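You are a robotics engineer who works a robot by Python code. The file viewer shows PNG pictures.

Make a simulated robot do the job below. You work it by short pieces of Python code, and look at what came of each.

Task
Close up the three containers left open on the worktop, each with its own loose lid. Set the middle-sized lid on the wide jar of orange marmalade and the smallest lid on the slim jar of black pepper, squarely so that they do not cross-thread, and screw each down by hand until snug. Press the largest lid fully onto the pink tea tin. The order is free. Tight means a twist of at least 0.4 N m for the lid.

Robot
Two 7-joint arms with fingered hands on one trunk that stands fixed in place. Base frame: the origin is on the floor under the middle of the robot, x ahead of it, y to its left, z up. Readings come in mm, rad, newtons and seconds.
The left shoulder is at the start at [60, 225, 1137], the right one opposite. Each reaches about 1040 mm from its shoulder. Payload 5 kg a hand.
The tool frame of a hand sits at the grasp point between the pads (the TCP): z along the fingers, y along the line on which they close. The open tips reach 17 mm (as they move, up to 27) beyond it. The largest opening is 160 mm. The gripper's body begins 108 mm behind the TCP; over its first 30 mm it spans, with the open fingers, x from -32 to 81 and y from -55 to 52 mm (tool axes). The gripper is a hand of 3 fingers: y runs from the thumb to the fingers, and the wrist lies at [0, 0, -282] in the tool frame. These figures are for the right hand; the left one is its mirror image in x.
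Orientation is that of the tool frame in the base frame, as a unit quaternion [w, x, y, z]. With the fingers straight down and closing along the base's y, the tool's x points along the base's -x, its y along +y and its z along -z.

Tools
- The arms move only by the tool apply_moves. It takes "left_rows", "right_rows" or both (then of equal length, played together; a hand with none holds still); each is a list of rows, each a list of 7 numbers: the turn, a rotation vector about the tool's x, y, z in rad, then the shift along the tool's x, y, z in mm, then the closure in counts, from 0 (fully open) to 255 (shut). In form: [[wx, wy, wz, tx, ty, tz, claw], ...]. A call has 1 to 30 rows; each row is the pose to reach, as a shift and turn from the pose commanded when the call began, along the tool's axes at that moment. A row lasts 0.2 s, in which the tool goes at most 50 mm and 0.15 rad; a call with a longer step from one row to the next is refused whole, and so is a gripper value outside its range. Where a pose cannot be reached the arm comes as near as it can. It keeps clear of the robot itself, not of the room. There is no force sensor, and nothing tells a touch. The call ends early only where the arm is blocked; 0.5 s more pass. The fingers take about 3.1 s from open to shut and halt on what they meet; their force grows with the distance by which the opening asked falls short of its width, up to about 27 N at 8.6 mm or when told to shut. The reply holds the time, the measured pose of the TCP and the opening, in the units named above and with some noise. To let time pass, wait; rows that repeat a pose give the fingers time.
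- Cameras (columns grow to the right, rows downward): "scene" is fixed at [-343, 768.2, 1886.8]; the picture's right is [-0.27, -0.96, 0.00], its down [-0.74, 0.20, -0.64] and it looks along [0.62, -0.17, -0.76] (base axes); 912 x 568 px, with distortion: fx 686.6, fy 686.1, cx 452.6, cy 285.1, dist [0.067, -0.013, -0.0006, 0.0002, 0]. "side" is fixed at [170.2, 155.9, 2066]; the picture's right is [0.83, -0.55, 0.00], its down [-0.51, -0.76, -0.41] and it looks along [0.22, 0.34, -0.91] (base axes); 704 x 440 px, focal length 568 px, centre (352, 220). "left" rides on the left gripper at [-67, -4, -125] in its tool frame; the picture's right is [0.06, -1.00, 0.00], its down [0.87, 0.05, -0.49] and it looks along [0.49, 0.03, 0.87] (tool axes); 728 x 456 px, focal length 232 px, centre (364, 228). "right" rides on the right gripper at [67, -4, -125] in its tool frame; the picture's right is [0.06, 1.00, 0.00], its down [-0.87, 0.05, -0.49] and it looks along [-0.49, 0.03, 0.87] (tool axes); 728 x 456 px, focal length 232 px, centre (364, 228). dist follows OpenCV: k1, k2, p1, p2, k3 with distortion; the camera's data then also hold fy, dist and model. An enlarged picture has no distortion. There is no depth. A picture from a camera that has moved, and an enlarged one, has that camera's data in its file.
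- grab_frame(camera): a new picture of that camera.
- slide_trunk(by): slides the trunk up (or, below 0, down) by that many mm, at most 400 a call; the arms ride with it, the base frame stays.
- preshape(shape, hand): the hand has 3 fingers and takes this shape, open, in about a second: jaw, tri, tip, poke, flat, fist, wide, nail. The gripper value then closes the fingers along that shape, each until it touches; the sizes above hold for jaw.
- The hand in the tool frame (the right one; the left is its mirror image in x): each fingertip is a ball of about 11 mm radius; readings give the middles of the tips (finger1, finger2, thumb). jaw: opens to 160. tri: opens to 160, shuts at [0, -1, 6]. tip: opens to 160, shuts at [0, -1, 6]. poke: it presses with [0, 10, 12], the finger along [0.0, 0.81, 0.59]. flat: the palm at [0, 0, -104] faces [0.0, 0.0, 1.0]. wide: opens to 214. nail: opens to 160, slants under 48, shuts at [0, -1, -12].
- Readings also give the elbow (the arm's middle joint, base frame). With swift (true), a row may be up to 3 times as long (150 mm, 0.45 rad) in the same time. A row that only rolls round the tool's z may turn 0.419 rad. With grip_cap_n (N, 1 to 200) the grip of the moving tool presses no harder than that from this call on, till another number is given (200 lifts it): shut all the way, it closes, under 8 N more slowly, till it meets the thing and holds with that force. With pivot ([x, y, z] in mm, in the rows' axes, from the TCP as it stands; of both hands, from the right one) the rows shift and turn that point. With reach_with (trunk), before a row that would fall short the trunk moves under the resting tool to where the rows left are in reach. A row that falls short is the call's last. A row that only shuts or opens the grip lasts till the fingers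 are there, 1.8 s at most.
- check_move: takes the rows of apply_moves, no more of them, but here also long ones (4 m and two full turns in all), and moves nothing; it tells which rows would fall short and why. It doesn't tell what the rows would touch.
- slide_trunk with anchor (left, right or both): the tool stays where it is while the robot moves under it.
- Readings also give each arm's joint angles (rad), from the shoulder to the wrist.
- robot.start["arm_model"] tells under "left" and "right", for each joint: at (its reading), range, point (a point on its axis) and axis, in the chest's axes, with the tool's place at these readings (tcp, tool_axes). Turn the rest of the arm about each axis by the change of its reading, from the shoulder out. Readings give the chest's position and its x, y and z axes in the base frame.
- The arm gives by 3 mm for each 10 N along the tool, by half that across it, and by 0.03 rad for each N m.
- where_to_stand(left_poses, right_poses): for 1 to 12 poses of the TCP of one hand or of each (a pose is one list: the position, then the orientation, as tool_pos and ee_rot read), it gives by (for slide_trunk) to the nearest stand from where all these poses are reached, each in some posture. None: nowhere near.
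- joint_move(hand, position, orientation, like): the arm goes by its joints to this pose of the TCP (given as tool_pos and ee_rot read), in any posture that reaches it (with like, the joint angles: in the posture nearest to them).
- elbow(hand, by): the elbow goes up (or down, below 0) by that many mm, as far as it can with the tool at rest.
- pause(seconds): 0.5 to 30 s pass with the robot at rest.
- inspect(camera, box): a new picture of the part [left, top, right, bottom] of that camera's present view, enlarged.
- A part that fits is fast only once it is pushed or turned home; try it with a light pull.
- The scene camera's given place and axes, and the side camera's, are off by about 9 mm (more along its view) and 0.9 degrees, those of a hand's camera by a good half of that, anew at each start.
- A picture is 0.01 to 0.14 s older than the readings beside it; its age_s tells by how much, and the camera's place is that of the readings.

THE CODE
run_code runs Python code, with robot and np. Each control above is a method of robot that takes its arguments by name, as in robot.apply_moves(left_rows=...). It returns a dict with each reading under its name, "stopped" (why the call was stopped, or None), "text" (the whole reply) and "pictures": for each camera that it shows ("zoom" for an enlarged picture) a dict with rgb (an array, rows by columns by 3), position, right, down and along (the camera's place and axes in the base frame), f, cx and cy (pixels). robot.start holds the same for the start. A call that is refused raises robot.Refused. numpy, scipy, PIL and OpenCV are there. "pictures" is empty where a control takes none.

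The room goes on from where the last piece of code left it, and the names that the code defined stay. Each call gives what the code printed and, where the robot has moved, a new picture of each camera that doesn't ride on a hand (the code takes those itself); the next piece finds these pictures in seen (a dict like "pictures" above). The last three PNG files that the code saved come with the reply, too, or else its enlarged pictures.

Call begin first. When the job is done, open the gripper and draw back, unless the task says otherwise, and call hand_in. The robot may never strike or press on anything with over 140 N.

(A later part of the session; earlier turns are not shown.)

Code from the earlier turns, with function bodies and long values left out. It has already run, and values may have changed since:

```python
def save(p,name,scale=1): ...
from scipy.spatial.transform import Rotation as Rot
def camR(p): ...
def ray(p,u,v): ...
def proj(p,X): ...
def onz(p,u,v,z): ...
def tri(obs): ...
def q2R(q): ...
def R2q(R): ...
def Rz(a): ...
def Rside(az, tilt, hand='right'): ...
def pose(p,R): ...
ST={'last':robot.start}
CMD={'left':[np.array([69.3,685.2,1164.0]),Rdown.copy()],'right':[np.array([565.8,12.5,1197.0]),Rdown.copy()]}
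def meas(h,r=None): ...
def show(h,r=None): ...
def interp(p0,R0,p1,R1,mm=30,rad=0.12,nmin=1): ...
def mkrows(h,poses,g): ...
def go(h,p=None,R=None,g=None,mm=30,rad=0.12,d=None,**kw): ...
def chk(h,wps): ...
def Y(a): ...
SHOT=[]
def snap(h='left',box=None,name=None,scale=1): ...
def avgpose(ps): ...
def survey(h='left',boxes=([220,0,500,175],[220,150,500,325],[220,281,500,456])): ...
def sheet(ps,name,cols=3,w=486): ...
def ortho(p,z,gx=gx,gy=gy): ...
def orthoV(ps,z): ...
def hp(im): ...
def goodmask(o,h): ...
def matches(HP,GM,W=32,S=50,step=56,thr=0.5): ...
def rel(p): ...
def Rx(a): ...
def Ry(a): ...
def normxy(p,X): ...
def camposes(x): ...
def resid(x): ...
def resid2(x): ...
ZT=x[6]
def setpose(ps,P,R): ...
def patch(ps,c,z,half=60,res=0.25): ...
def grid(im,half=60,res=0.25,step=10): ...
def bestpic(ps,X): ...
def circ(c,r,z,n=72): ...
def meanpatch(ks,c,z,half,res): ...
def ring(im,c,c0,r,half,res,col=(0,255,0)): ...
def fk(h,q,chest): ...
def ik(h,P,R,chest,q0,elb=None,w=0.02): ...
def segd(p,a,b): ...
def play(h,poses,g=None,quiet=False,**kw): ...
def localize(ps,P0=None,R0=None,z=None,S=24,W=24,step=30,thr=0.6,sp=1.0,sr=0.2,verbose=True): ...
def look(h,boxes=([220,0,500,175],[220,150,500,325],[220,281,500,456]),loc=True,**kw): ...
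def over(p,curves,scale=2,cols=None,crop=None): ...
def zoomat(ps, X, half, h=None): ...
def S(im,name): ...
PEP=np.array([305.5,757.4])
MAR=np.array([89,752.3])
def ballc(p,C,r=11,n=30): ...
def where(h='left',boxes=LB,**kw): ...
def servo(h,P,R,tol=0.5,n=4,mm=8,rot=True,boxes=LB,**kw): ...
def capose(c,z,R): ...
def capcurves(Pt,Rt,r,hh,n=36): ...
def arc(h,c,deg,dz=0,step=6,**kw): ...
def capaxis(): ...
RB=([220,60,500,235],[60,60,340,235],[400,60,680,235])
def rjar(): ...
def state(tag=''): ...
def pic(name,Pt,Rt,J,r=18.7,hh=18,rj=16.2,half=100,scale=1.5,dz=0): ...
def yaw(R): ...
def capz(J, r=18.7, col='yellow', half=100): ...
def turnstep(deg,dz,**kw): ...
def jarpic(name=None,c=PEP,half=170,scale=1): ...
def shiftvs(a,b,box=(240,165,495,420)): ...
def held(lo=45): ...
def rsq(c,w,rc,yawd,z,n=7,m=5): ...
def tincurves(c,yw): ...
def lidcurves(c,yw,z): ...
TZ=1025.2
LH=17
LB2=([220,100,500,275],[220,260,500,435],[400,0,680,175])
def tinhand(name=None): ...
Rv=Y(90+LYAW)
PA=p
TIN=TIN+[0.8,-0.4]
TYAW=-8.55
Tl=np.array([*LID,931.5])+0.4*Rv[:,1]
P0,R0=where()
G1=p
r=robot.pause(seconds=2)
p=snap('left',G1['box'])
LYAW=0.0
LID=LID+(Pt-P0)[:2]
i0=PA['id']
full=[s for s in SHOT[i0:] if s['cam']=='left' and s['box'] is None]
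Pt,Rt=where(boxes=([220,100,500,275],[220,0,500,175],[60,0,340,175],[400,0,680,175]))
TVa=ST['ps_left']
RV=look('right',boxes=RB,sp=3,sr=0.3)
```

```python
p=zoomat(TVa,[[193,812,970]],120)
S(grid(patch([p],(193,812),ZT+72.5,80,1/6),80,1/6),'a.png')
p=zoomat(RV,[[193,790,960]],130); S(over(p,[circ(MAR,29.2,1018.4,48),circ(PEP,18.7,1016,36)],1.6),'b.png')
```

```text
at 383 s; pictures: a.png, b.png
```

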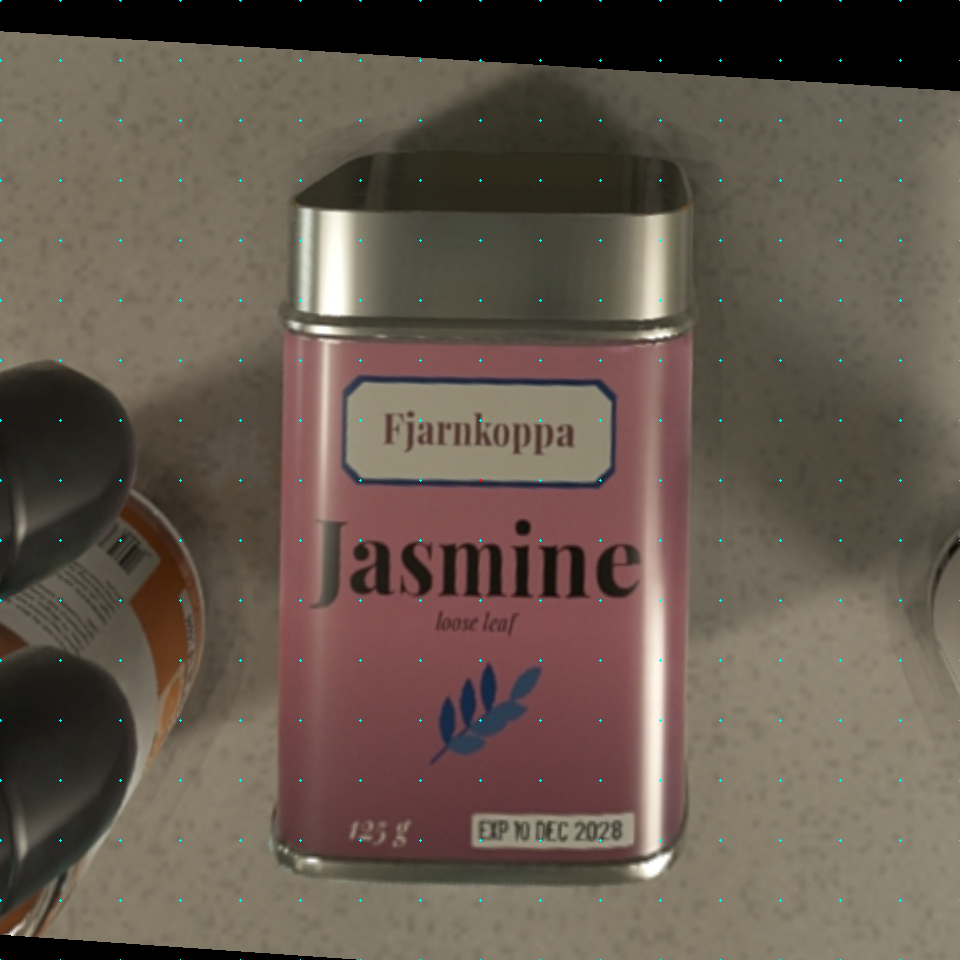

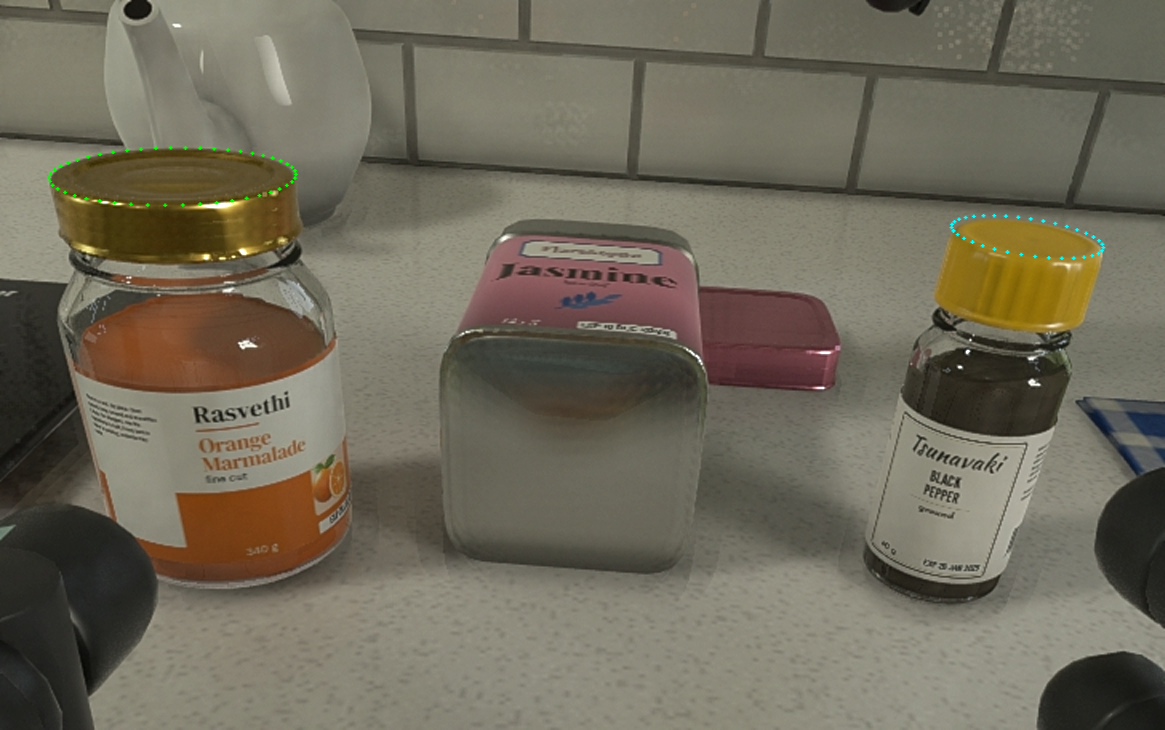

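```python
def handpts(opening):
    yt=opening/2+11; P=[]
    for x_,s in ((-15,1),(15,1),(0,-1)):
        ch=[(yt,6,11.5),(yt+16,-16,14),(max(yt+22,72) if yt<75 else yt+8,-55,18),(45,-105,20)]
        for a,b in zip(ch[:-1],ch[1:]):
            for t in np.linspace(0,1,4): P.append((x_,s*(a[0]+(b[0]-a[0])*t),a[1]+(b[1]-a[1])*t,a[2]+(b[2]-a[2])*t))
    for y_ in (-25,0,25):
        for z_ in (-134,-160): P.append((0,y_,z_,33))
    for y_ in (-12,12):
        for z_ in (-115,-140,-160): P.append((48,y_,z_,16))
    P+=[(-70,-4,-128,22),(-55,-4,-170,20),(0,0,-200,45),(0,0,-240,48),(0,0,-282,58)]
    return np.array(P,float)
def dcyl(X,c,r,top): 
    a=np.hypot(X[:,0]-c[0],X[:,1]-c[1])-r; b=X[:,2]-top
    return np.hypot(np.maximum(a,0),np.maximum(b,0))+np.minimum(np.maximum(a,b),0)
def dbox(X,c,h,yw=0):
    q=np.abs((X-c)@Rz(yw))-h; return np.linalg.norm(np.maximum(q,0),axis=1)+np.minimum(q.max(1),0)
OBS={'marm':lambda X:dcyl(X,MAR,36,1019),'pep':lambda X:dcyl(X,PEP,22,1017),'pot':lambda X:dcyl(X,(-5,1100),70,1065),'spout':lambda X:dcyl(X,(-5,995),20,1030),
     'cab':lambda X:dbox(X,np.array([-310,1105,1805]),np.array([500,200,400])),'scale':lambda X:dbox(X,np.array([-55,810,915]),np.array([85,118,18])),'top':lambda X:X[:,2]-ZT,
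     'lid':lambda X:dbox(X,np.array([*LID,ZT]),np.array([39,39,18]),LYAW),'tin':lambda X:dbox(X,TINBOX[0],TINBOX[1],TINBOX[2])}
def clear(wps,opening,skip=(),extra=None,start=None):
    H=handpts(opening); H=H if extra is None else np.r_[H,extra]
    cur=start or CMD['left']; out={}
    for i,(P,R) in enumerate(wps):
        for p_,R_ in interp(cur[0],cur[1],np.array(P,float),R,3,0.02):
            X=p_+H[:,:3]@R_.T
            for k,f in OBS.items():
                if k in skip: continue
                d=(f(X)-H[:,3]).min()
                if k not in out or d<out[k][0]: out[k]=(round(float(d),1),i)
        cur=(np.array(P,float),R)
    print('clearance (mm, leg):',{k:v for k,v in out.items() if v[0]<60}); return out
# the leg on which the tin fell
TINBOX=(np.array([194.8,841.2,ZT]),np.array([36.5,36.5,111.5]),-8.55)
clear([((261,925,1005),Rv)],94,start=(np.array([255,880,1060.]),Rv))
TINBOX=(np.array([192.8,800.8,ZT]),np.array([36.5,56,73]),-0.6)
Rl=Rz(-0.6)@Rx(-25)@Y(90); Cg=np.array([192.9,811,950.5]); Tg=Cg-5.5*Rl[:,2]+0.4*Rl[:,1]
wp=[(Tg+[0,0,90],Rl),(Tg+[0,0,45],Rl),(Tg,Rl)]
clear(wp,96); chk('left',wp)
tinp=np.array([[*(Rl.T@(np.array([192.8+a,y_,950+b])-Tg)),12] for a in(-25,25) for b in(-25,25) for y_ in(756,780,800,820,845)])
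Rup=lambda t:Rz(-0.6)@Rx(t)@Y(90)
wp2=[(Tg+[0,0,50],Rl),((190,850,1010),Rup(0)),((180,885,1010),Rup(25)),((170,905,1005),Rup(45)),((168,905,1000),Rup(65)),((168,905,983),Rup(65))]
clear(wp2,70,skip=('tin',),extra=tinp,start=(Tg+[0,0,5],Rl)); chk('left',wp+wp2)
```

```text
clearance (mm, leg): {'cab': (37.2, 0), 'lid': (58.3, 0), 'tin': (-2.6, 0)}
clearance (mm, leg): {'marm': (11.9, 2), 'pep': (36.6, 2), 'cab': (18.3, 0), 'top': (18.4, 2), 'tin': (10.6, 2)}
every row is in reach
left fingertips at the last pose, as now bent (base frame): [[133.0, 826.0, 945.0], [134.0, 799.0, 958.0], [253.0, 811.0, 952.0]]
clearance (mm, leg): {'marm': (-0.3, 5), 'pep': (44.3, 0), 'top': (-0.4, 5), 'lid': (11.7, 3)}
every row is in reach
left fingertips at the last pose, as now bent (base frame): [[109.0, 918.0, 996.0], [110.0, 906.0, 968.0], [229.0, 910.0, 982.0]]
at 383 s; pictures: scene, side
```

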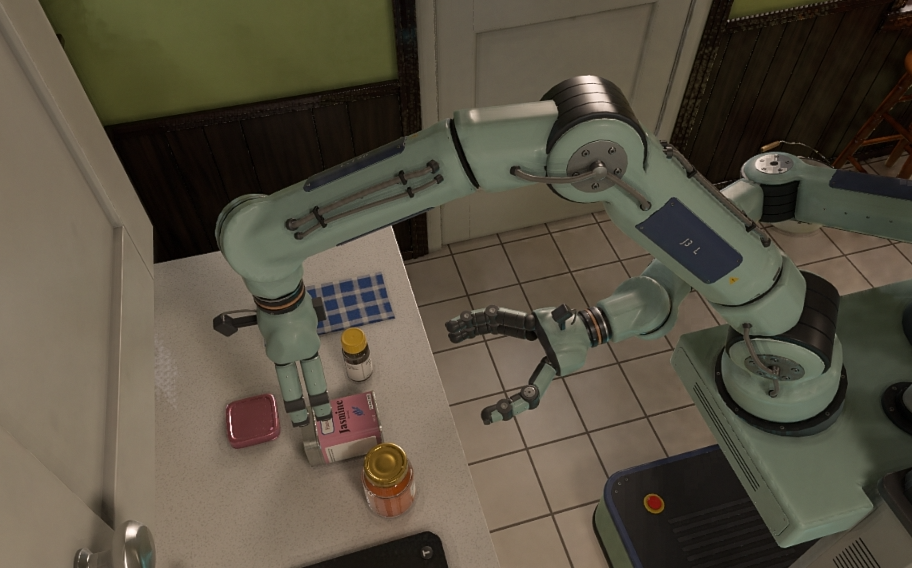

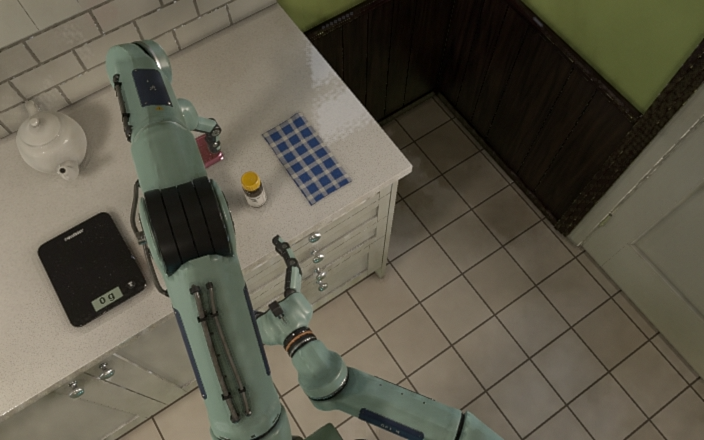

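```python
go('right',(290,500,1000),Rside(100,8),mm=25)
for P_,yw in (((168,945,983),0),((168,930,983),8),((172,950,983),5)):
    Rup=lambda t,yw=yw:Rz(yw)@Rx(t)@Y(90)
    wp2=[(Tg+[0,0,55],Rl),((190,850,1015),Rup(0)),((175,900,1015),Rup(25)),((P_[0],P_[1],1010),Rup(45)),((P_[0],P_[1],1000),Rup(65)),(np.array(P_)+[0,0,4],Rup(65))]
    clear(wp2,70,skip=('tin',),extra=tinp,start=(Tg+[0,0,5],Rl))
wp=[((200,812,1040),Y(90)),(Tg+[0,0,70],Rl),(Tg+[0,0,25],Rl)]
clear(wp,96)
for P_,R_ in wp: go('left',P_,R_,mm=12,rad=0.08,quiet=True)
Pt,Rt=servo('left',Tg,Rl,tol=1.2,n=2,boxes=LB2+([220,0,500,175],)); show('left')
save(ST['ps_left'][0],'a.png',1.3)
RV=look('right',boxes=RB,sp=3,sr=0.3); p=zoomat(RV,[[193,790,975]],110); save(p,'b.png',1.5)
```

```text
right t 384.4 p [289.6 496.5 998.5] dp [-0.4 -3.5 -1.5] dR(deg) [ 0.07 -0.11 -0.1 ] open 134.0 q [-0.12, 1.787, 1.042, 1.763, -0.113, -0.267, 0.086] elb [440.8, -110.7, 1096.6] chest 1167.7 stop None
clearance (mm, leg): {'marm': (17.7, 5), 'pep': (44.3, 0), 'cab': (57.5, 1), 'top': (3.6, 5), 'lid': (16.1, 5)}
clearance (mm, leg): {'marm': (18.8, 0), 'pep': (44.3, 0), 'cab': (57.5, 1), 'top': (3.6, 5), 'lid': (13.6, 5)}
clearance (mm, leg): {'marm': (18.8, 0), 'pep': (44.3, 0), 'cab': (57.5, 1), 'top': (3.6, 5), 'lid': (10.5, 5)}
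clearance (mm, leg): {'marm': (11.9, 2), 'pep': (36.6, 2), 'cab': (39.3, 0), 'top': (43.4, 2), 'tin': (10.6, 2)}
  servo err [  0.31   1.55 -27.84] [0.1  0.22 0.06]
  servo err [-0.71 -1.02 -0.42] [-0.   -0.26  0.02]
left t 389.5 p [193.  814.2 953.2] dp [ 0.17 -0.68  0.56] dR(deg) [-0.18  0.03 -0.18] open 95.7 q [1.183, 0.819, -0.463, 0.82, -0.346, 2.019, 0.946] elb [164.6, 593.0, 1299.0] chest 1167.7 stop None
localize n 220 corr [ 0.41  2.46  1.11 -0.01 -0.04  0.08] medres 0.03
at 389 s; pictures: scene, side, a.png, b.png
```

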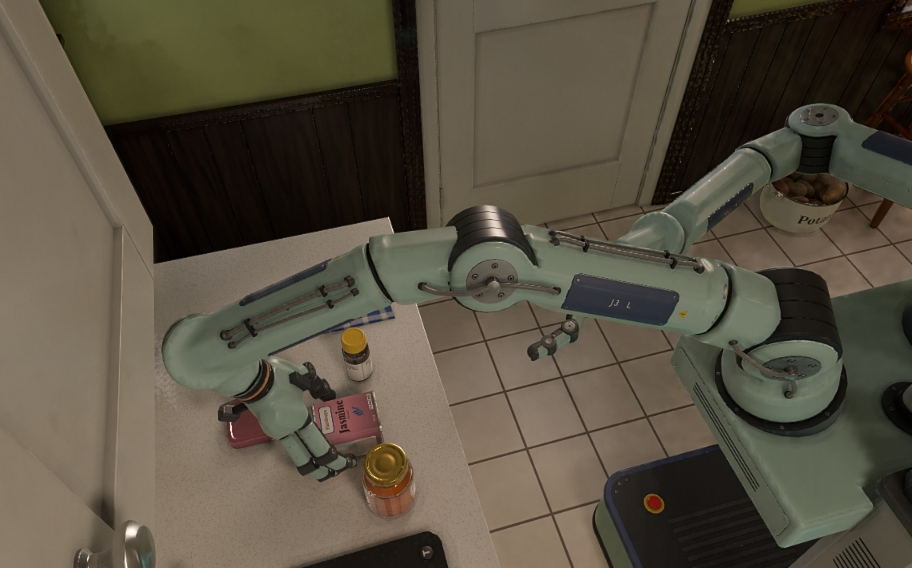

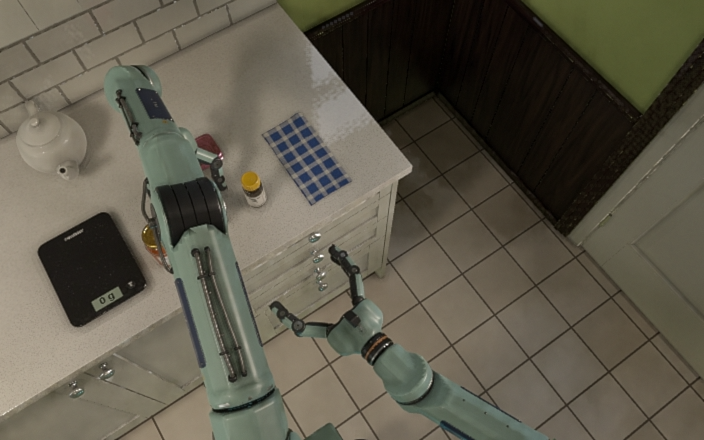

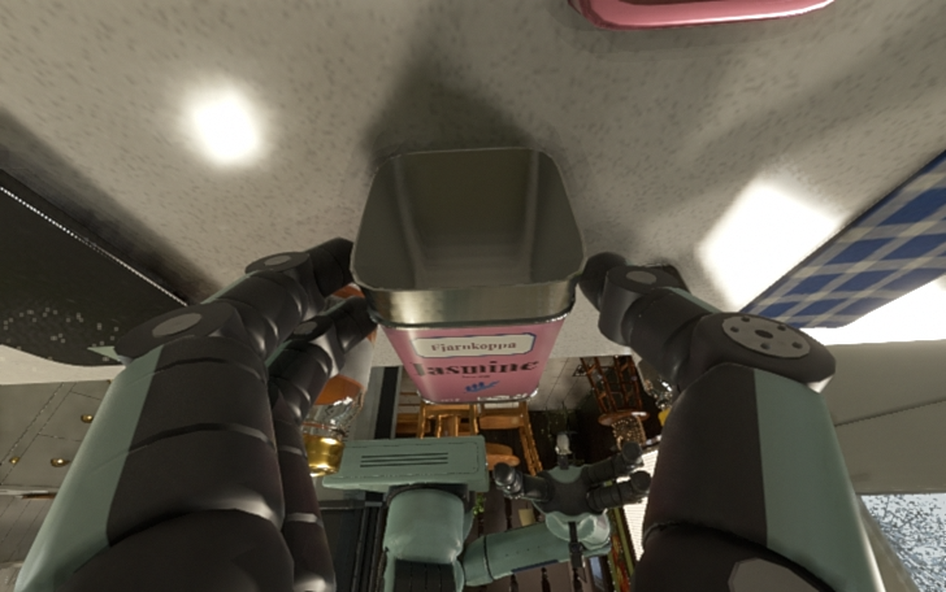

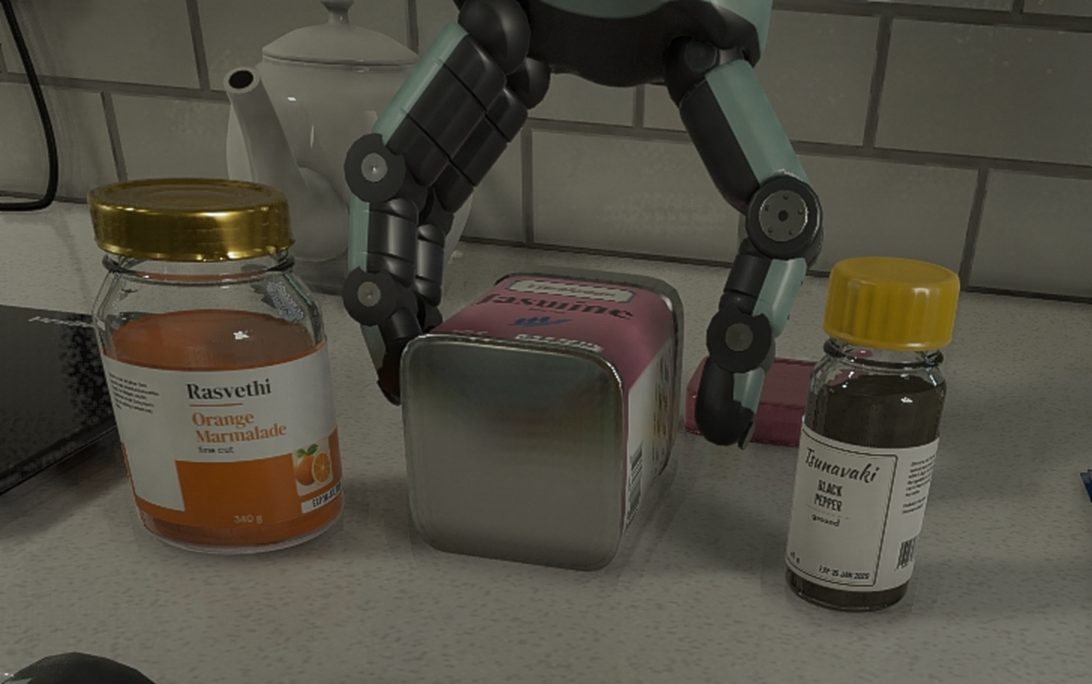

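```python
go('left',g=120,quiet=True)
r=play('left',[tuple(CMD['left'])]*2,255,grip_cap_n=4); print(r['left_fingertips'])
r=play('left',[tuple(CMD['left'])]*2,255,grip_cap_n=18); print(r['left_fingertips'])
LB3=LB2+([220,0,500,175],[60,0,340,175])
P,R=where('left',LB3); print(P)
# the tin in the tool frame: origin at the middle of its base, axes as when upright
Rtin=Rz(-0.6)@Rx(-90); Otin=np.array([192.3,744.8,ZT+36.3])
TR=R.T@Rtin; TO=R.T@(Otin-P)
def tinnow(P,R): return [(P+R@TO)+(c-[0,0,ZT])@(R@TR).T for c in tincurves((0,0),0)]
Rup=lambda t:Rx(t)@Y(90)
Rfin=TR.T
print('final hand vs nominal',np.degrees(Rot.from_matrix(Rfin@Rup(65).T).as_rotvec()))
Pfin=np.array([163,950,ZT])-Rfin@TO; print(Pfin)
wp2=[(Tg+[0,0,10],Rl),(Tg+[0,0,55],Rl),((190,850,1015),Rup(0)),((175,900,1015),Rup(25)),((165,945,1010),Rup(45)),(Pfin+[0,0,18],Rfin)]
clear(wp2,70,skip=('tin',),extra=tinp,start=(Tg+[0,0,5],Rl)); chk('left',wp2)
for P_,R_ in wp2:
    go('left',P_,R_,mm=8,rad=0.05)
    if ST['last']['left_opening']<60: raise RuntimeError('lost')
P,R=where('left',LB3); print(P+R@TO,np.degrees(Rot.from_matrix(R@TR).as_rotvec()))
S(over(ST['ps_left'][0],tinnow(P,R),1.5),'a.png')
RV=look('right',boxes=RB,sp=3,sr=0.3); p=zoomat(RV,[[163,950,985]],80); S(over(p,tinnow(P,R),1.6),'b.png')
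```

```text
left t 391.9 p [192.9 814.4 952.9] dp [ 0.07 -0.48  0.26] dR(deg) [ 0.08  0.13 -0.12] open 69.9 q [1.183, 0.819, -0.464, 0.82, -0.344, 2.019, 0.946] elb [164.5, 590.7, 1299.8] chest 1167.7 stop None
[[-14.7, 46.1, 5.8], [14.5, 46.3, 5.3], [0.2, -47.3, 5.4]]
left t 392.6 p [193.1 814.4 952.8] dp [ 0.27 -0.48  0.16] dR(deg) [-0.    0.05 -0.11] open 67.8 q [1.183, 0.819, -0.463, 0.82, -0.344, 2.019, 0.946] elb [164.5, 590.7, 1299.8] chest 1167.7 stop None
[[-15.8, 45.5, 6.3], [14.6, 45.4, 6.2], [-0.1, -45.9, 5.2]]
[193.39 814.5  955.64]
final hand vs nominal [0.02 0.06 0.26]
[163.36 944.46 983.51]
clearance (mm, leg): {'marm': (17.2, 5), 'pep': (44.3, 1), 'cab': (57.5, 2), 'top': (6.7, 0), 'lid': (17.1, 4)}
every row is in reach
left fingertips at the last pose, as now bent (base frame): [[118.0, 957.0, 1014.0], [118.0, 944.0, 987.0], [209.0, 950.0, 1001.0]]
left t 393.5 p [192.9 814.  966.4] dp [0.38 0.67 0.92] dR(deg) [0.09 0.31 0.12] open 67.8 q [1.176, 0.796, -0.468, 0.829, -0.358, 2.035, 0.935] elb [162.1, 591.3, 1305.7] chest 1167.7 stop None
left t 395.1 p [ 192.4  813.2 1012.7] dp [-0.12 -0.13  2.22] dR(deg) [-0.32 -0.14 -0.03] open 67.8 q [1.178, 0.756, -0.475, 0.78, -0.442, 2.18, 0.86] elb [158.8, 584.0, 1322.6] chest 1167.7 stop None
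left t 397.3 p [ 189.9  850.7 1015.4] dp [-0.1  0.7  0.4] dR(deg) [-0.24  0.08 -0.16] open 67.8 q [0.99, 0.478, -0.548, 1.278, -0.145, 1.304, 1.267] elb [160.9, 522.0, 1426.4] chest 1168.5 stop None
left t 399.5 p [ 177.2  900.2 1015.7] dp [2.2 0.2 0.7] dR(deg) [-0.17 -0.11 -0.27] open 67.7 q [0.873, 0.344, -0.609, 1.621, -0.005, 0.531, 1.536] elb [147.9, 484.2, 1465.1] chest 1168.5 stop None
left t 401.4 p [ 165.3  945.2 1013.4] dp [0.3 0.2 3.4] dR(deg) [ 0.   -0.01 -0.18] open 67.7 q [0.857, 0.374, -0.63, 1.796, 0.147, -0.099, 1.717] elb [157.9, 488.8, 1456.8] chest 1168.5 stop None
left t 403.1 p [ 163.3  945.7 1002.5] dp [-0.06  1.24  0.99] dR(deg) [ 0.21 -0.11 -0.19] open 67.7 q [0.792, 0.51, -0.698, 1.99, 0.387, -0.819, 1.984] elb [200.5, 506.5, 1422.9] chest 1168.5 stop None
[163.77 948.99 934.21] [ 0.07  0.07 -0.06]
localize n 317 corr [ 0.43  2.5   1.22 -0.09 -0.08  0.04] medres 0.03
at 403 s; pictures: scene, side, a.png, b.png
```

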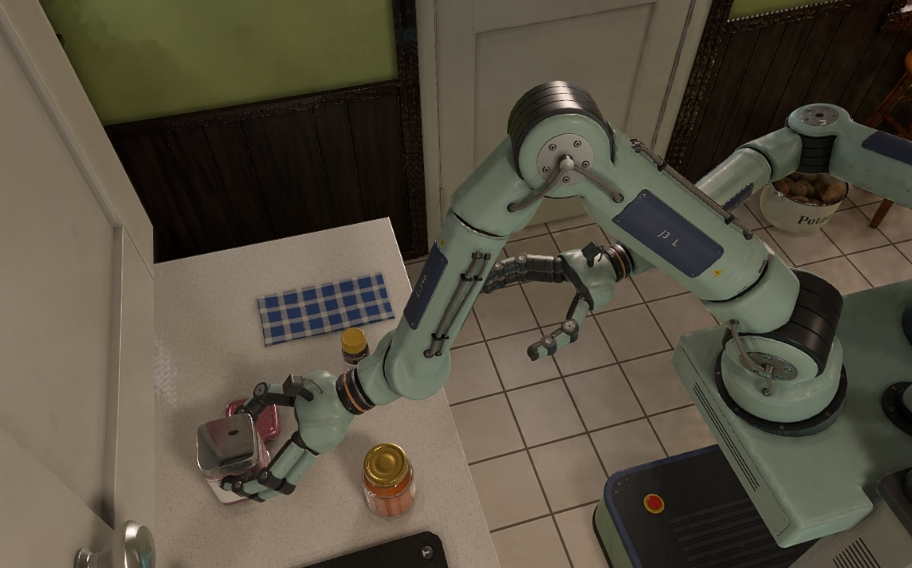

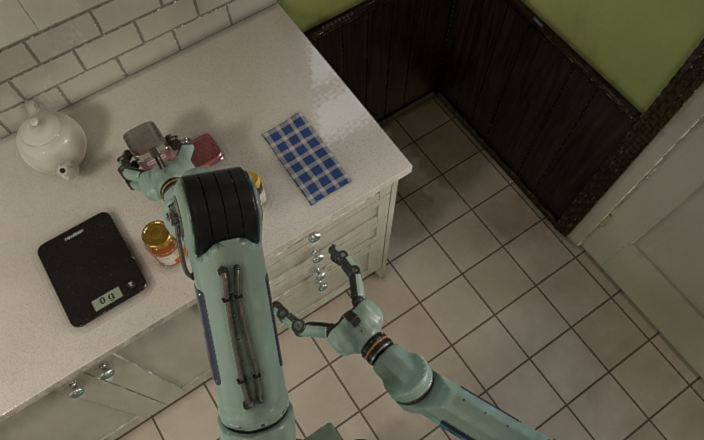

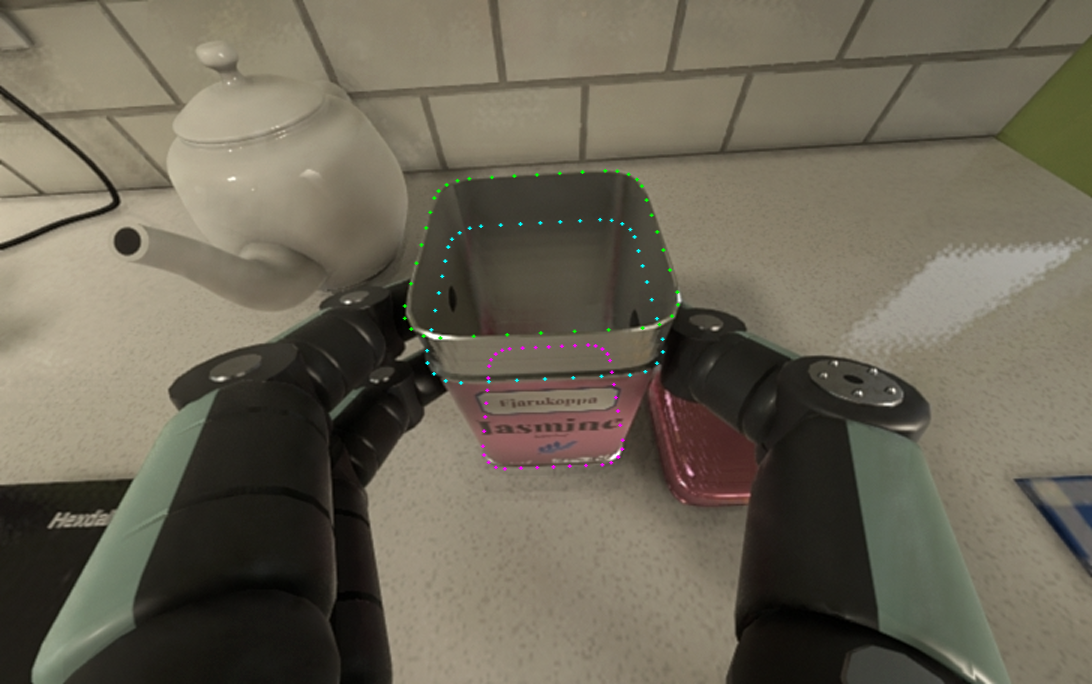

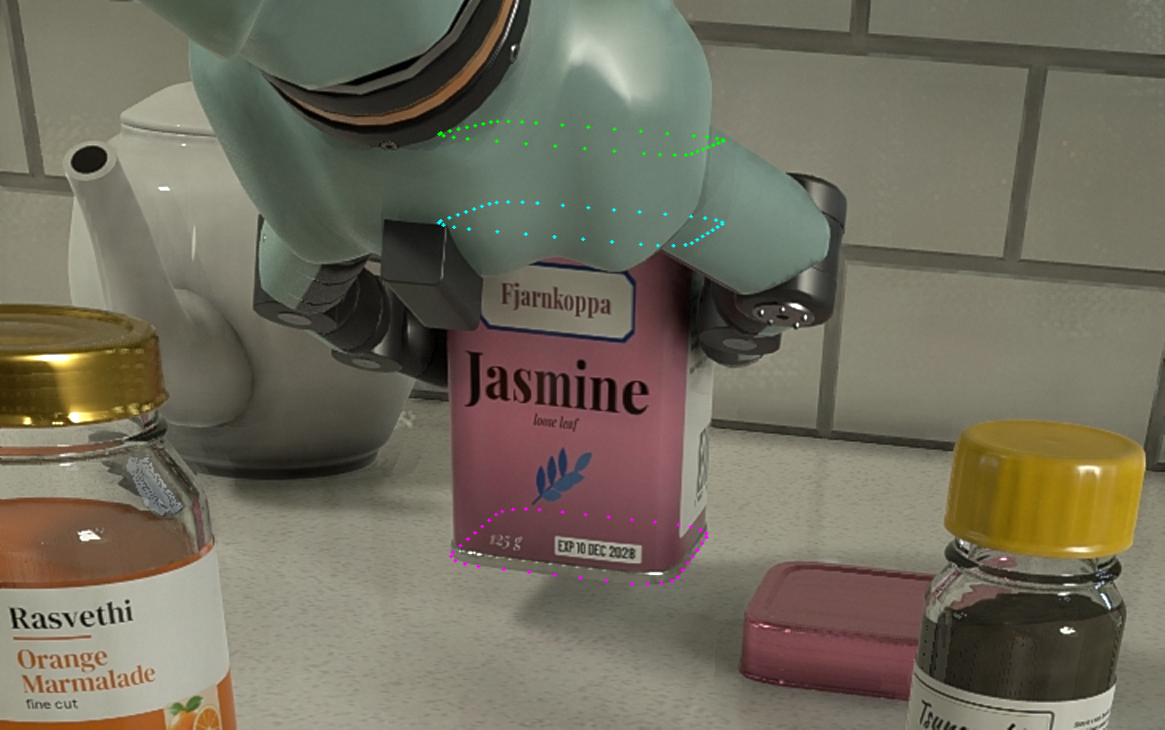

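```python
go('left',d=(0,0,-16),mm=4,quiet=True); P,R=where('left',LB3); B=P+R@TO; print(B)
go('left',d=(0,0,ZT-0.8-B[2]),mm=1.5,quiet=True); P,R=where('left',LB3); B=P+R@TO; print(B)
TIN=B[:2].copy(); TYAW=0.0; TINBOX=(np.array([*TIN,ZT]),np.array([36.5,36.5,111.5]),TYAW)
play('left',[tuple(CMD['left'])]*2,255,grip_cap_n=4,quiet=True)
go('left',g=100,quiet=True)
R25=Rx(25)@Y(90); Tt=np.array([*TIN,985])-5*R25[:,2]+0.4*R25[:,1]
clear([(Tt,R25)],96)
go('left',Tt,R25,mm=5,rad=0.06)
Pt,Rt=servo('left',Tt,R25,tol=1.2,n=2,boxes=LB3)
S(over(ST['ps_left'][0],tincurves(TIN,TYAW)[:1],1.3),'a.png')
go('left',g=120,quiet=True)
r=play('left',[tuple(CMD['left'])]*2,255,grip_cap_n=4); r=play('left',[tuple(CMD['left'])]*2,255,grip_cap_n=15)
P,R=where('left',LB3); TR=R.T@Rz(TYAW); TO=R.T@(np.array([*TIN,ZT])-P)
tinp=np.array([[*(TO+TR@np.array([a,b,z_])),12] for a in(-25,25) for b in(-25,25) for z_ in(12,35,55,75,100)])
C0=CMD['left'][0].copy(); NEW=np.array([190,836.]); dd=np.r_[NEW-TIN,0]
wp=[(C0+[0,0,10],CMD['left'][1]),(C0+[0,-95,10],CMD['left'][1]),(C0+dd+[0,0,10],CMD['left'][1])]
out=clear(wp,70,skip=('tin','top'),extra=tinp)
```

```text
[162.69 949.4  919.04]
[162.77 948.92 913.82]
clearance (mm, leg): {'marm': (12.9, 0), 'scale': (57.0, 0), 'top': (38.4, 0), 'lid': (33.7, 0), 'tin': (10.4, 0)}
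left t 411.0 p [161.6 948.1 990.5] dp [-0.77  1.29  0.97] dR(deg) [0.24 0.08 0.02] open 96.8 q [1.154, 0.44, -0.33, 1.456, -0.115, 0.56, 1.585] elb [132.5, 526.4, 1429.9] chest 1167.7 stop None
  servo err [ 0.26  1.18 -2.47] [-0.24 -0.19 -0.1 ]
  servo err [0.46 0.21 0.38] [ 0.47  0.18 -0.12]
  servo err [-1.    0.18 -1.09] [-0.23 -0.18  0.42]
left t 414.4 p [162.5 947.9 988.4] dp [-0.58 -0.3   0.97] dR(deg) [-0.07  0.12 -0.25] open 69.6 q [1.161, 0.445, -0.323, 1.45, -0.11, 0.56, 1.571] elb [132.0, 524.8, 1425.6] chest 1167.7 stop None
left t 415.0 p [162.7 949.6 988.2] dp [-0.38  1.4   0.77] dR(deg) [-0.22  0.12 -0.25] open 68.6 q [1.161, 0.445, -0.323, 1.45, -0.11, 0.56, 1.571] elb [132.0, 524.8, 1425.6] chest 1167.7 stop None
clearance (mm, leg): {'marm': (10.4, 2), 'pep': (38.1, 2), 'lid': (17.6, 2)}
at 415 s; pictures: scene, side, a.png
```

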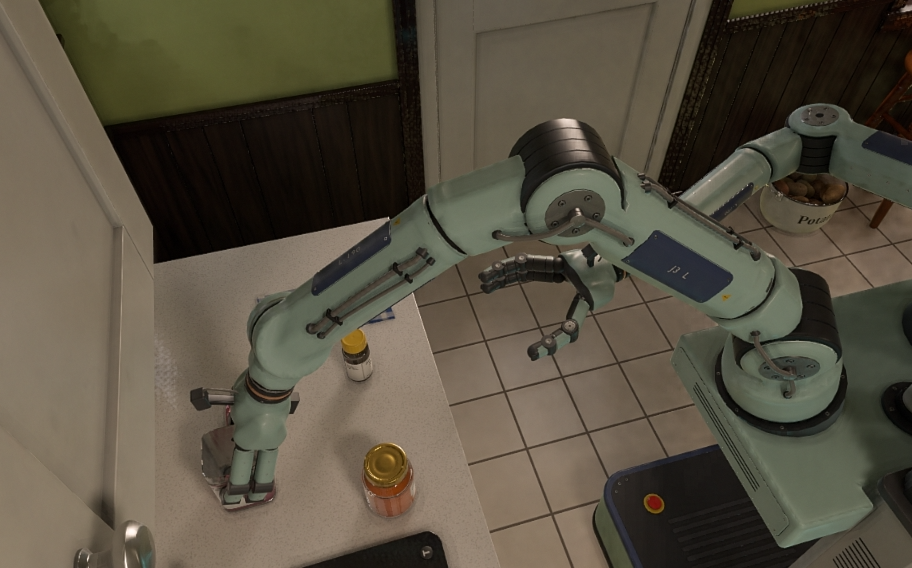

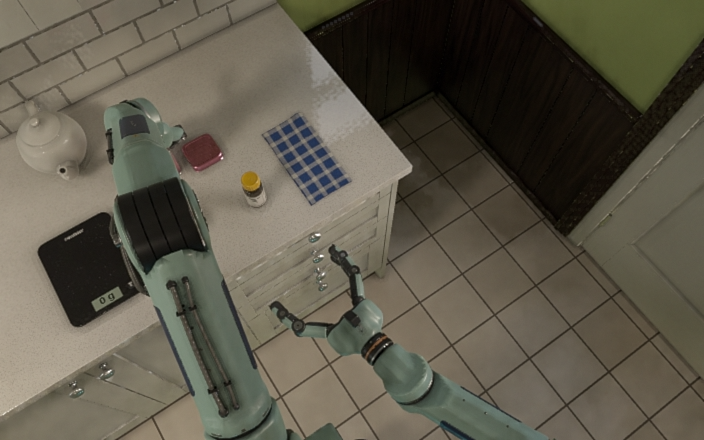

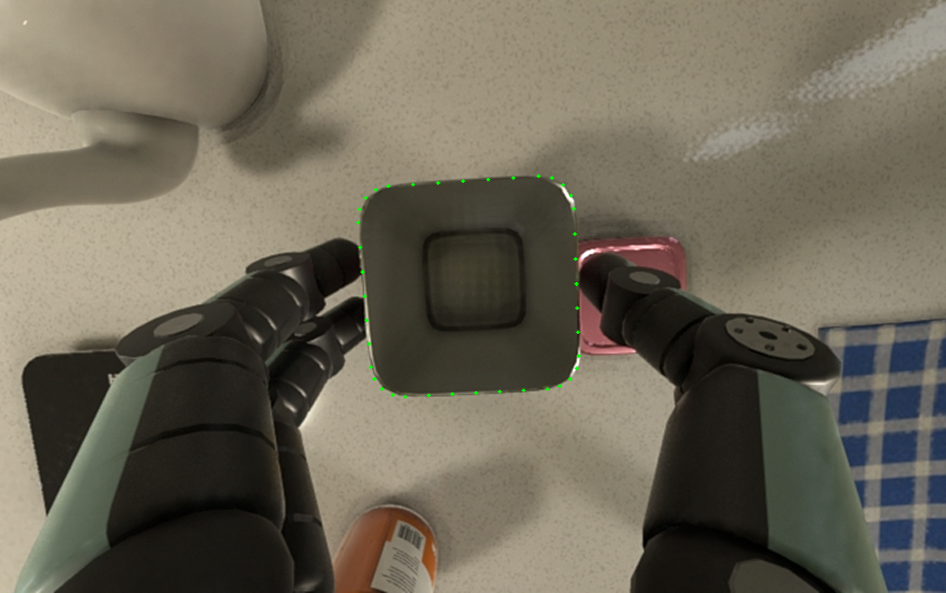

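```python
NEW=np.array([194,838.]); dd=np.r_[NEW-TIN,0]; Rh_=CMD['left'][1].copy()
wp=[(C0+[0,0,10],Rh_),(C0+[5,-85,10],Rh_),(C0+dd+[0,0,10],Rh_)]
clear(wp+[(C0+dd,Rh_)],70,skip=('tin','top'),extra=tinp); clear([(C0+dd+[0,0,85],Rh_)],96,skip=('tin',),start=(C0+dd,Rh_))
for P_,R_ in wp:
    go('left',P_,R_,mm=8,quiet=True)
    if ST['last']['left_opening']<60: raise RuntimeError('lost')
go('left',d=(0,0,-6),mm=3,quiet=True); P,R=where('left',LB3); B=P+R@TO; print(B)
go('left',d=(0,0,ZT-0.8-B[2]),mm=1.5,quiet=True); P,R=where('left',LB3); B=P+R@TO; print(B)
TIN=B[:2].copy(); TINBOX=(np.array([*TIN,ZT]),np.array([36.5,36.5,111.5]),TYAW)
play('left',[tuple(CMD['left'])]*2,255,grip_cap_n=4,quiet=True)
go('left',g=100,quiet=True)
wp=[(CMD['left'][0]+[0,0,85],Rh_),((198,805,1075),Y(90))]; clear(wp,96)
for P_,R_ in wp: go('left',P_,R_,mm=12,rad=0.08,quiet=True)
go('right',(205,590,1000),Rside(92,8),mm=25)
Pt,Rt=where(boxes=([220,100,500,275],[220,0,500,175],[60,0,340,175],[400,0,680,175])); TVa=ST['ps_left']
p=zoomat(TVa,[[*TIN,TZ]],130)
S(grid(patch([p],TIN,TZ,50,1/10),50,1/10),'a.png')
RV=look('right',boxes=RB,sp=3,sr=0.3)
p=zoomat(RV,[[*TIN,975]],90); S(over(p,tincurves(TIN,TYAW)+lidcurves(LID,LYAW,ZT),1.6),'b.png')
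Rv=Y(90)
wpL=[((255,860,1068),Rv),((262,915,1056),Rv),((262,932,1030),Rv),((262,932,938),Rv)]
clear(wpL,96); chk('left',wpL)
```

```text
clearance (mm, leg): {'marm': (7.4, 3), 'pep': (32.7, 3), 'lid': (10.7, 2)}
clearance (mm, leg): {'marm': (5.2, 0), 'pep': (29.8, 0), 'top': (53.2, 0)}
[192.82 839.55 917.89]
[193.4  839.23 913.99]
clearance (mm, leg): {'marm': (4.7, 0), 'pep': (29.3, 0), 'cab': (53.2, 1), 'top': (52.3, 0), 'tin': (10.0, 0)}
right t 429.2 p [202.4 591.2 999.2] dp [-2.6  1.2 -0.8] dR(deg) [-0.2   0.19 -0.  ] open 134.0 q [-0.449, 1.888, 1.077, 1.641, 0.017, -0.674, 0.258] elb [384.9, 4.5, 1104.5] chest 1171.1 stop None
localize n 151 corr [ 1.14  1.2  -0.63  0.   -0.02  0.06] medres 0.02
clearance (mm, leg): {'marm': (46.3, 0), 'pep': (57.5, 0), 'cab': (35.3, 1), 'top': (6.7, 3), 'lid': (7.5, 3), 'tin': (17.8, 1)}
every row is in reach
left fingertips at the last pose, as now bent (base frame): [[203.0, 948.0, 932.0], [203.0, 918.0, 934.0], [322.0, 933.0, 935.0]]
at 429 s; pictures: scene, side, a.png, b.png
```

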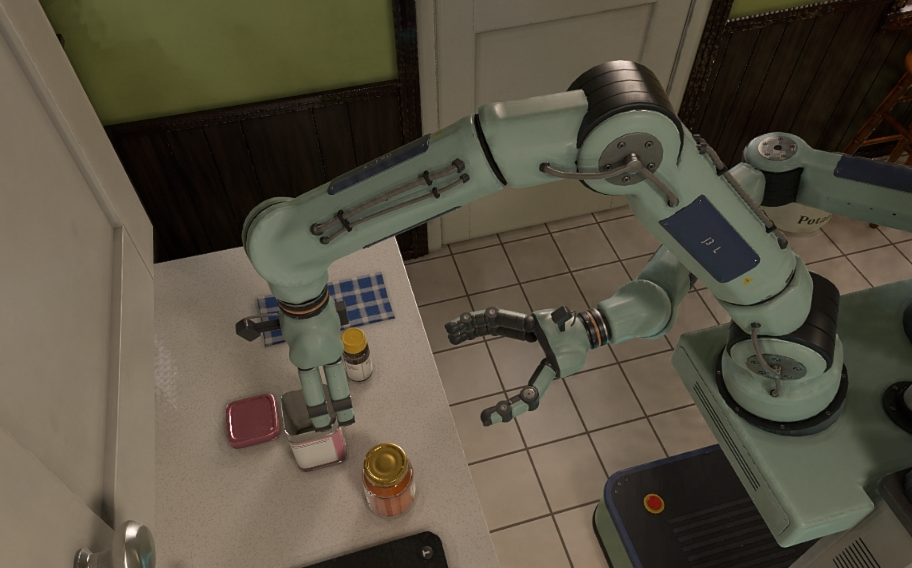

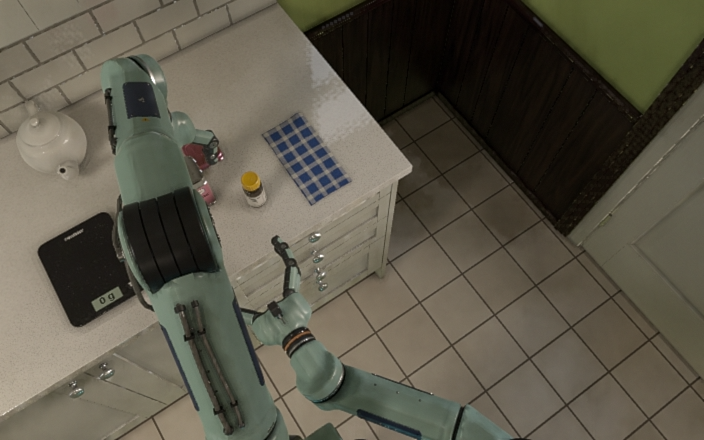

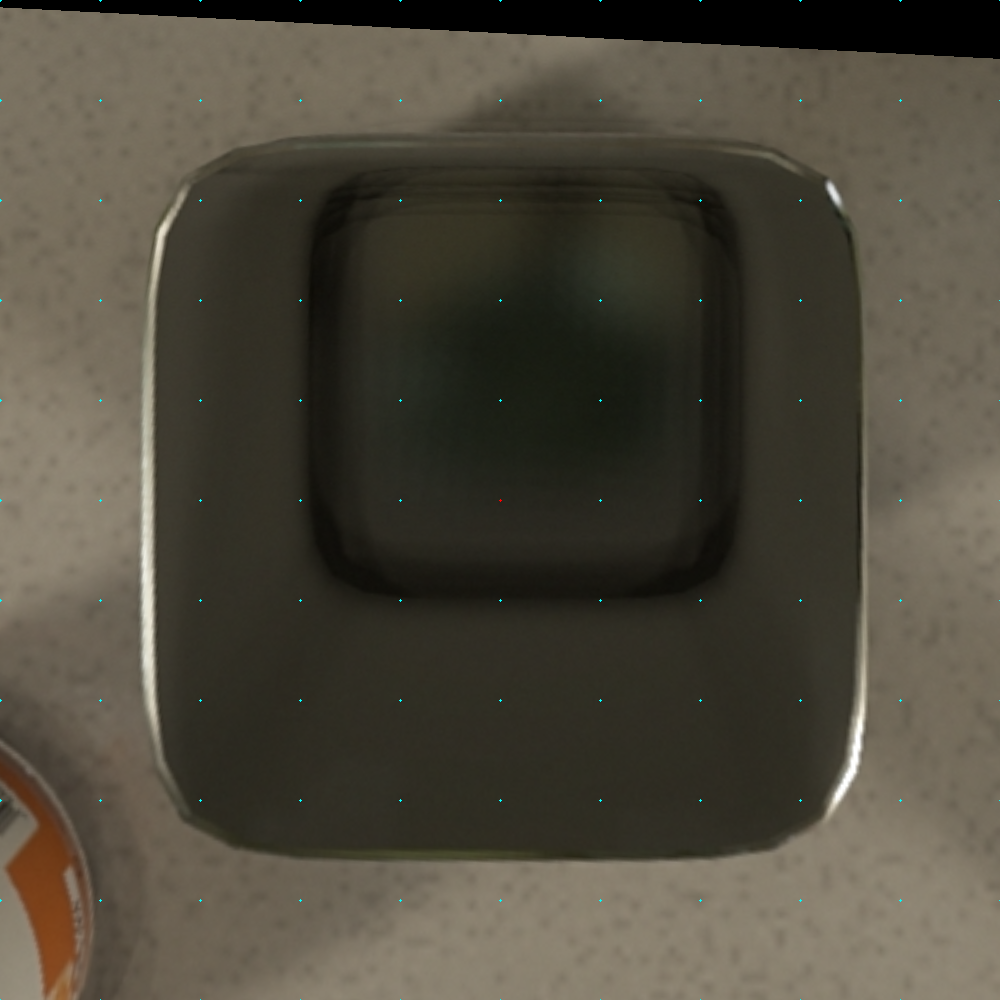

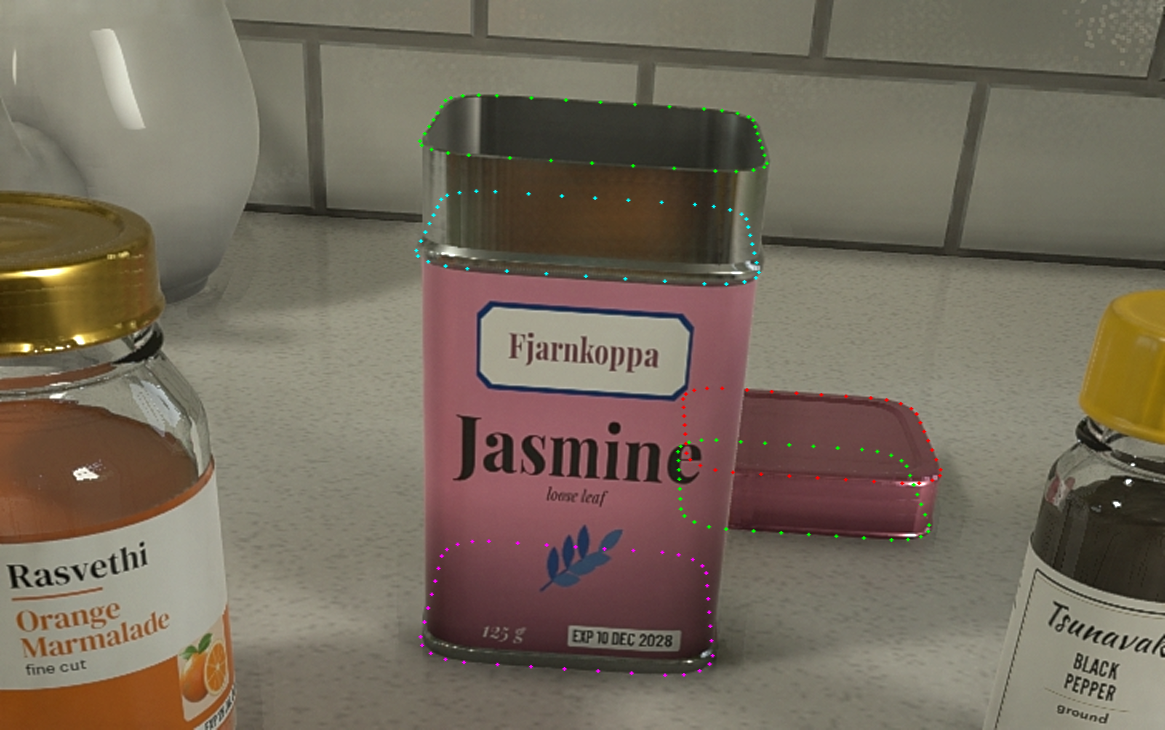

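```python
TIN=TIN+[0.45,0.4]; TYAW=0.1; TINBOX=(np.array([*TIN,ZT]),np.array([36.5,36.5,111.5]),TYAW)
for P_,R_ in wpL[:3]: go('left',P_,R_,mm=12,quiet=True)
go('left',(262,933,965),mm=10,quiet=True)
Tl=np.array([*LID,931.5])+0.4*Rv[:,1]
servo('left',Tl+[0,0,6],Rv,tol=1.2,n=2)
go('left',g=112,quiet=True)
Pt,Rt=servo('left',Tl,Rv,tol=0.8,n=3,mm=2,rot=False)
r=play('left',[tuple(CMD['left'])]*2,255,grip_cap_n=5); print(r['left_fingertips'])
r=play('left',[tuple(CMD['left'])]*2,255,grip_cap_n=12); print(r['left_fingertips'])
P0,R0=where(); print(P0,np.degrees(Rot.from_matrix(R0@Rv.T).as_rotvec()))
p=zoomat(ST['ps_left'],[[*LID,930]],130); G1=p
S(grid(patch([p],LID,ZT+LH,50,1/10),50,1/10),'a.png')
RV=look('right',boxes=RB,sp=3,sr=0.3)
p=zoomat(RV,[[215,860,985]],120); S(over(p,tincurves(TIN,TYAW),1.6),'b.png')
```

```text
servo err [ -0.03   0.92 -31.16] [0.04 0.24 0.01]
  servo err [-0.4   1.91 -1.79] [-0.03 -0.29 -0.01]
  servo err [ 0.9  -1.08  1.28] [ 0.12  0.16 -0.06]
  servo err [ 0.54 -0.88 -5.31] [ 0.05  0.22 -0.01]
  servo err [-0.48 -1.74 -0.06] [ 0.05  0.21 -0.01]
  servo err [-0.09 -0.03 -0.02] [0.03 0.17 0.02]
left t 441.2 p [262.2 935.5 929.8] dp [0.57 2.29 3.12] dR(deg) [-0.09 -0.19  0.01] open 78.0 q [1.133, 0.892, -0.431, 0.667, -0.175, 1.525, 1.307] elb [185.1, 594.3, 1276.2] chest 1171.1 stop None
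[[-14.9, 49.3, 7.1], [15.0, 49.7, 5.9], [-0.5, -51.0, 5.0]]
left t 441.8 p [262.1 935.5 929.5] dp [0.47 2.29 2.82] dR(deg) [-0.09 -0.19  0.01] open 76.4 q [1.133, 0.892, -0.431, 0.667, -0.175, 1.525, 1.307] elb [185.1, 594.3, 1276.2] chest 1171.1 stop None
[[-15.7, 49.6, 6.6], [15.0, 49.0, 6.4], [-0.3, -50.6, 4.8]]
[260.51 932.56 931.35] [-0.03 -0.14  0.  ]
localize n 155 corr [ 1.5   1.15 -0.46 -0.07  0.04  0.08] medres 0.02
at 442 s; pictures: scene, side, a.png, b.png
```

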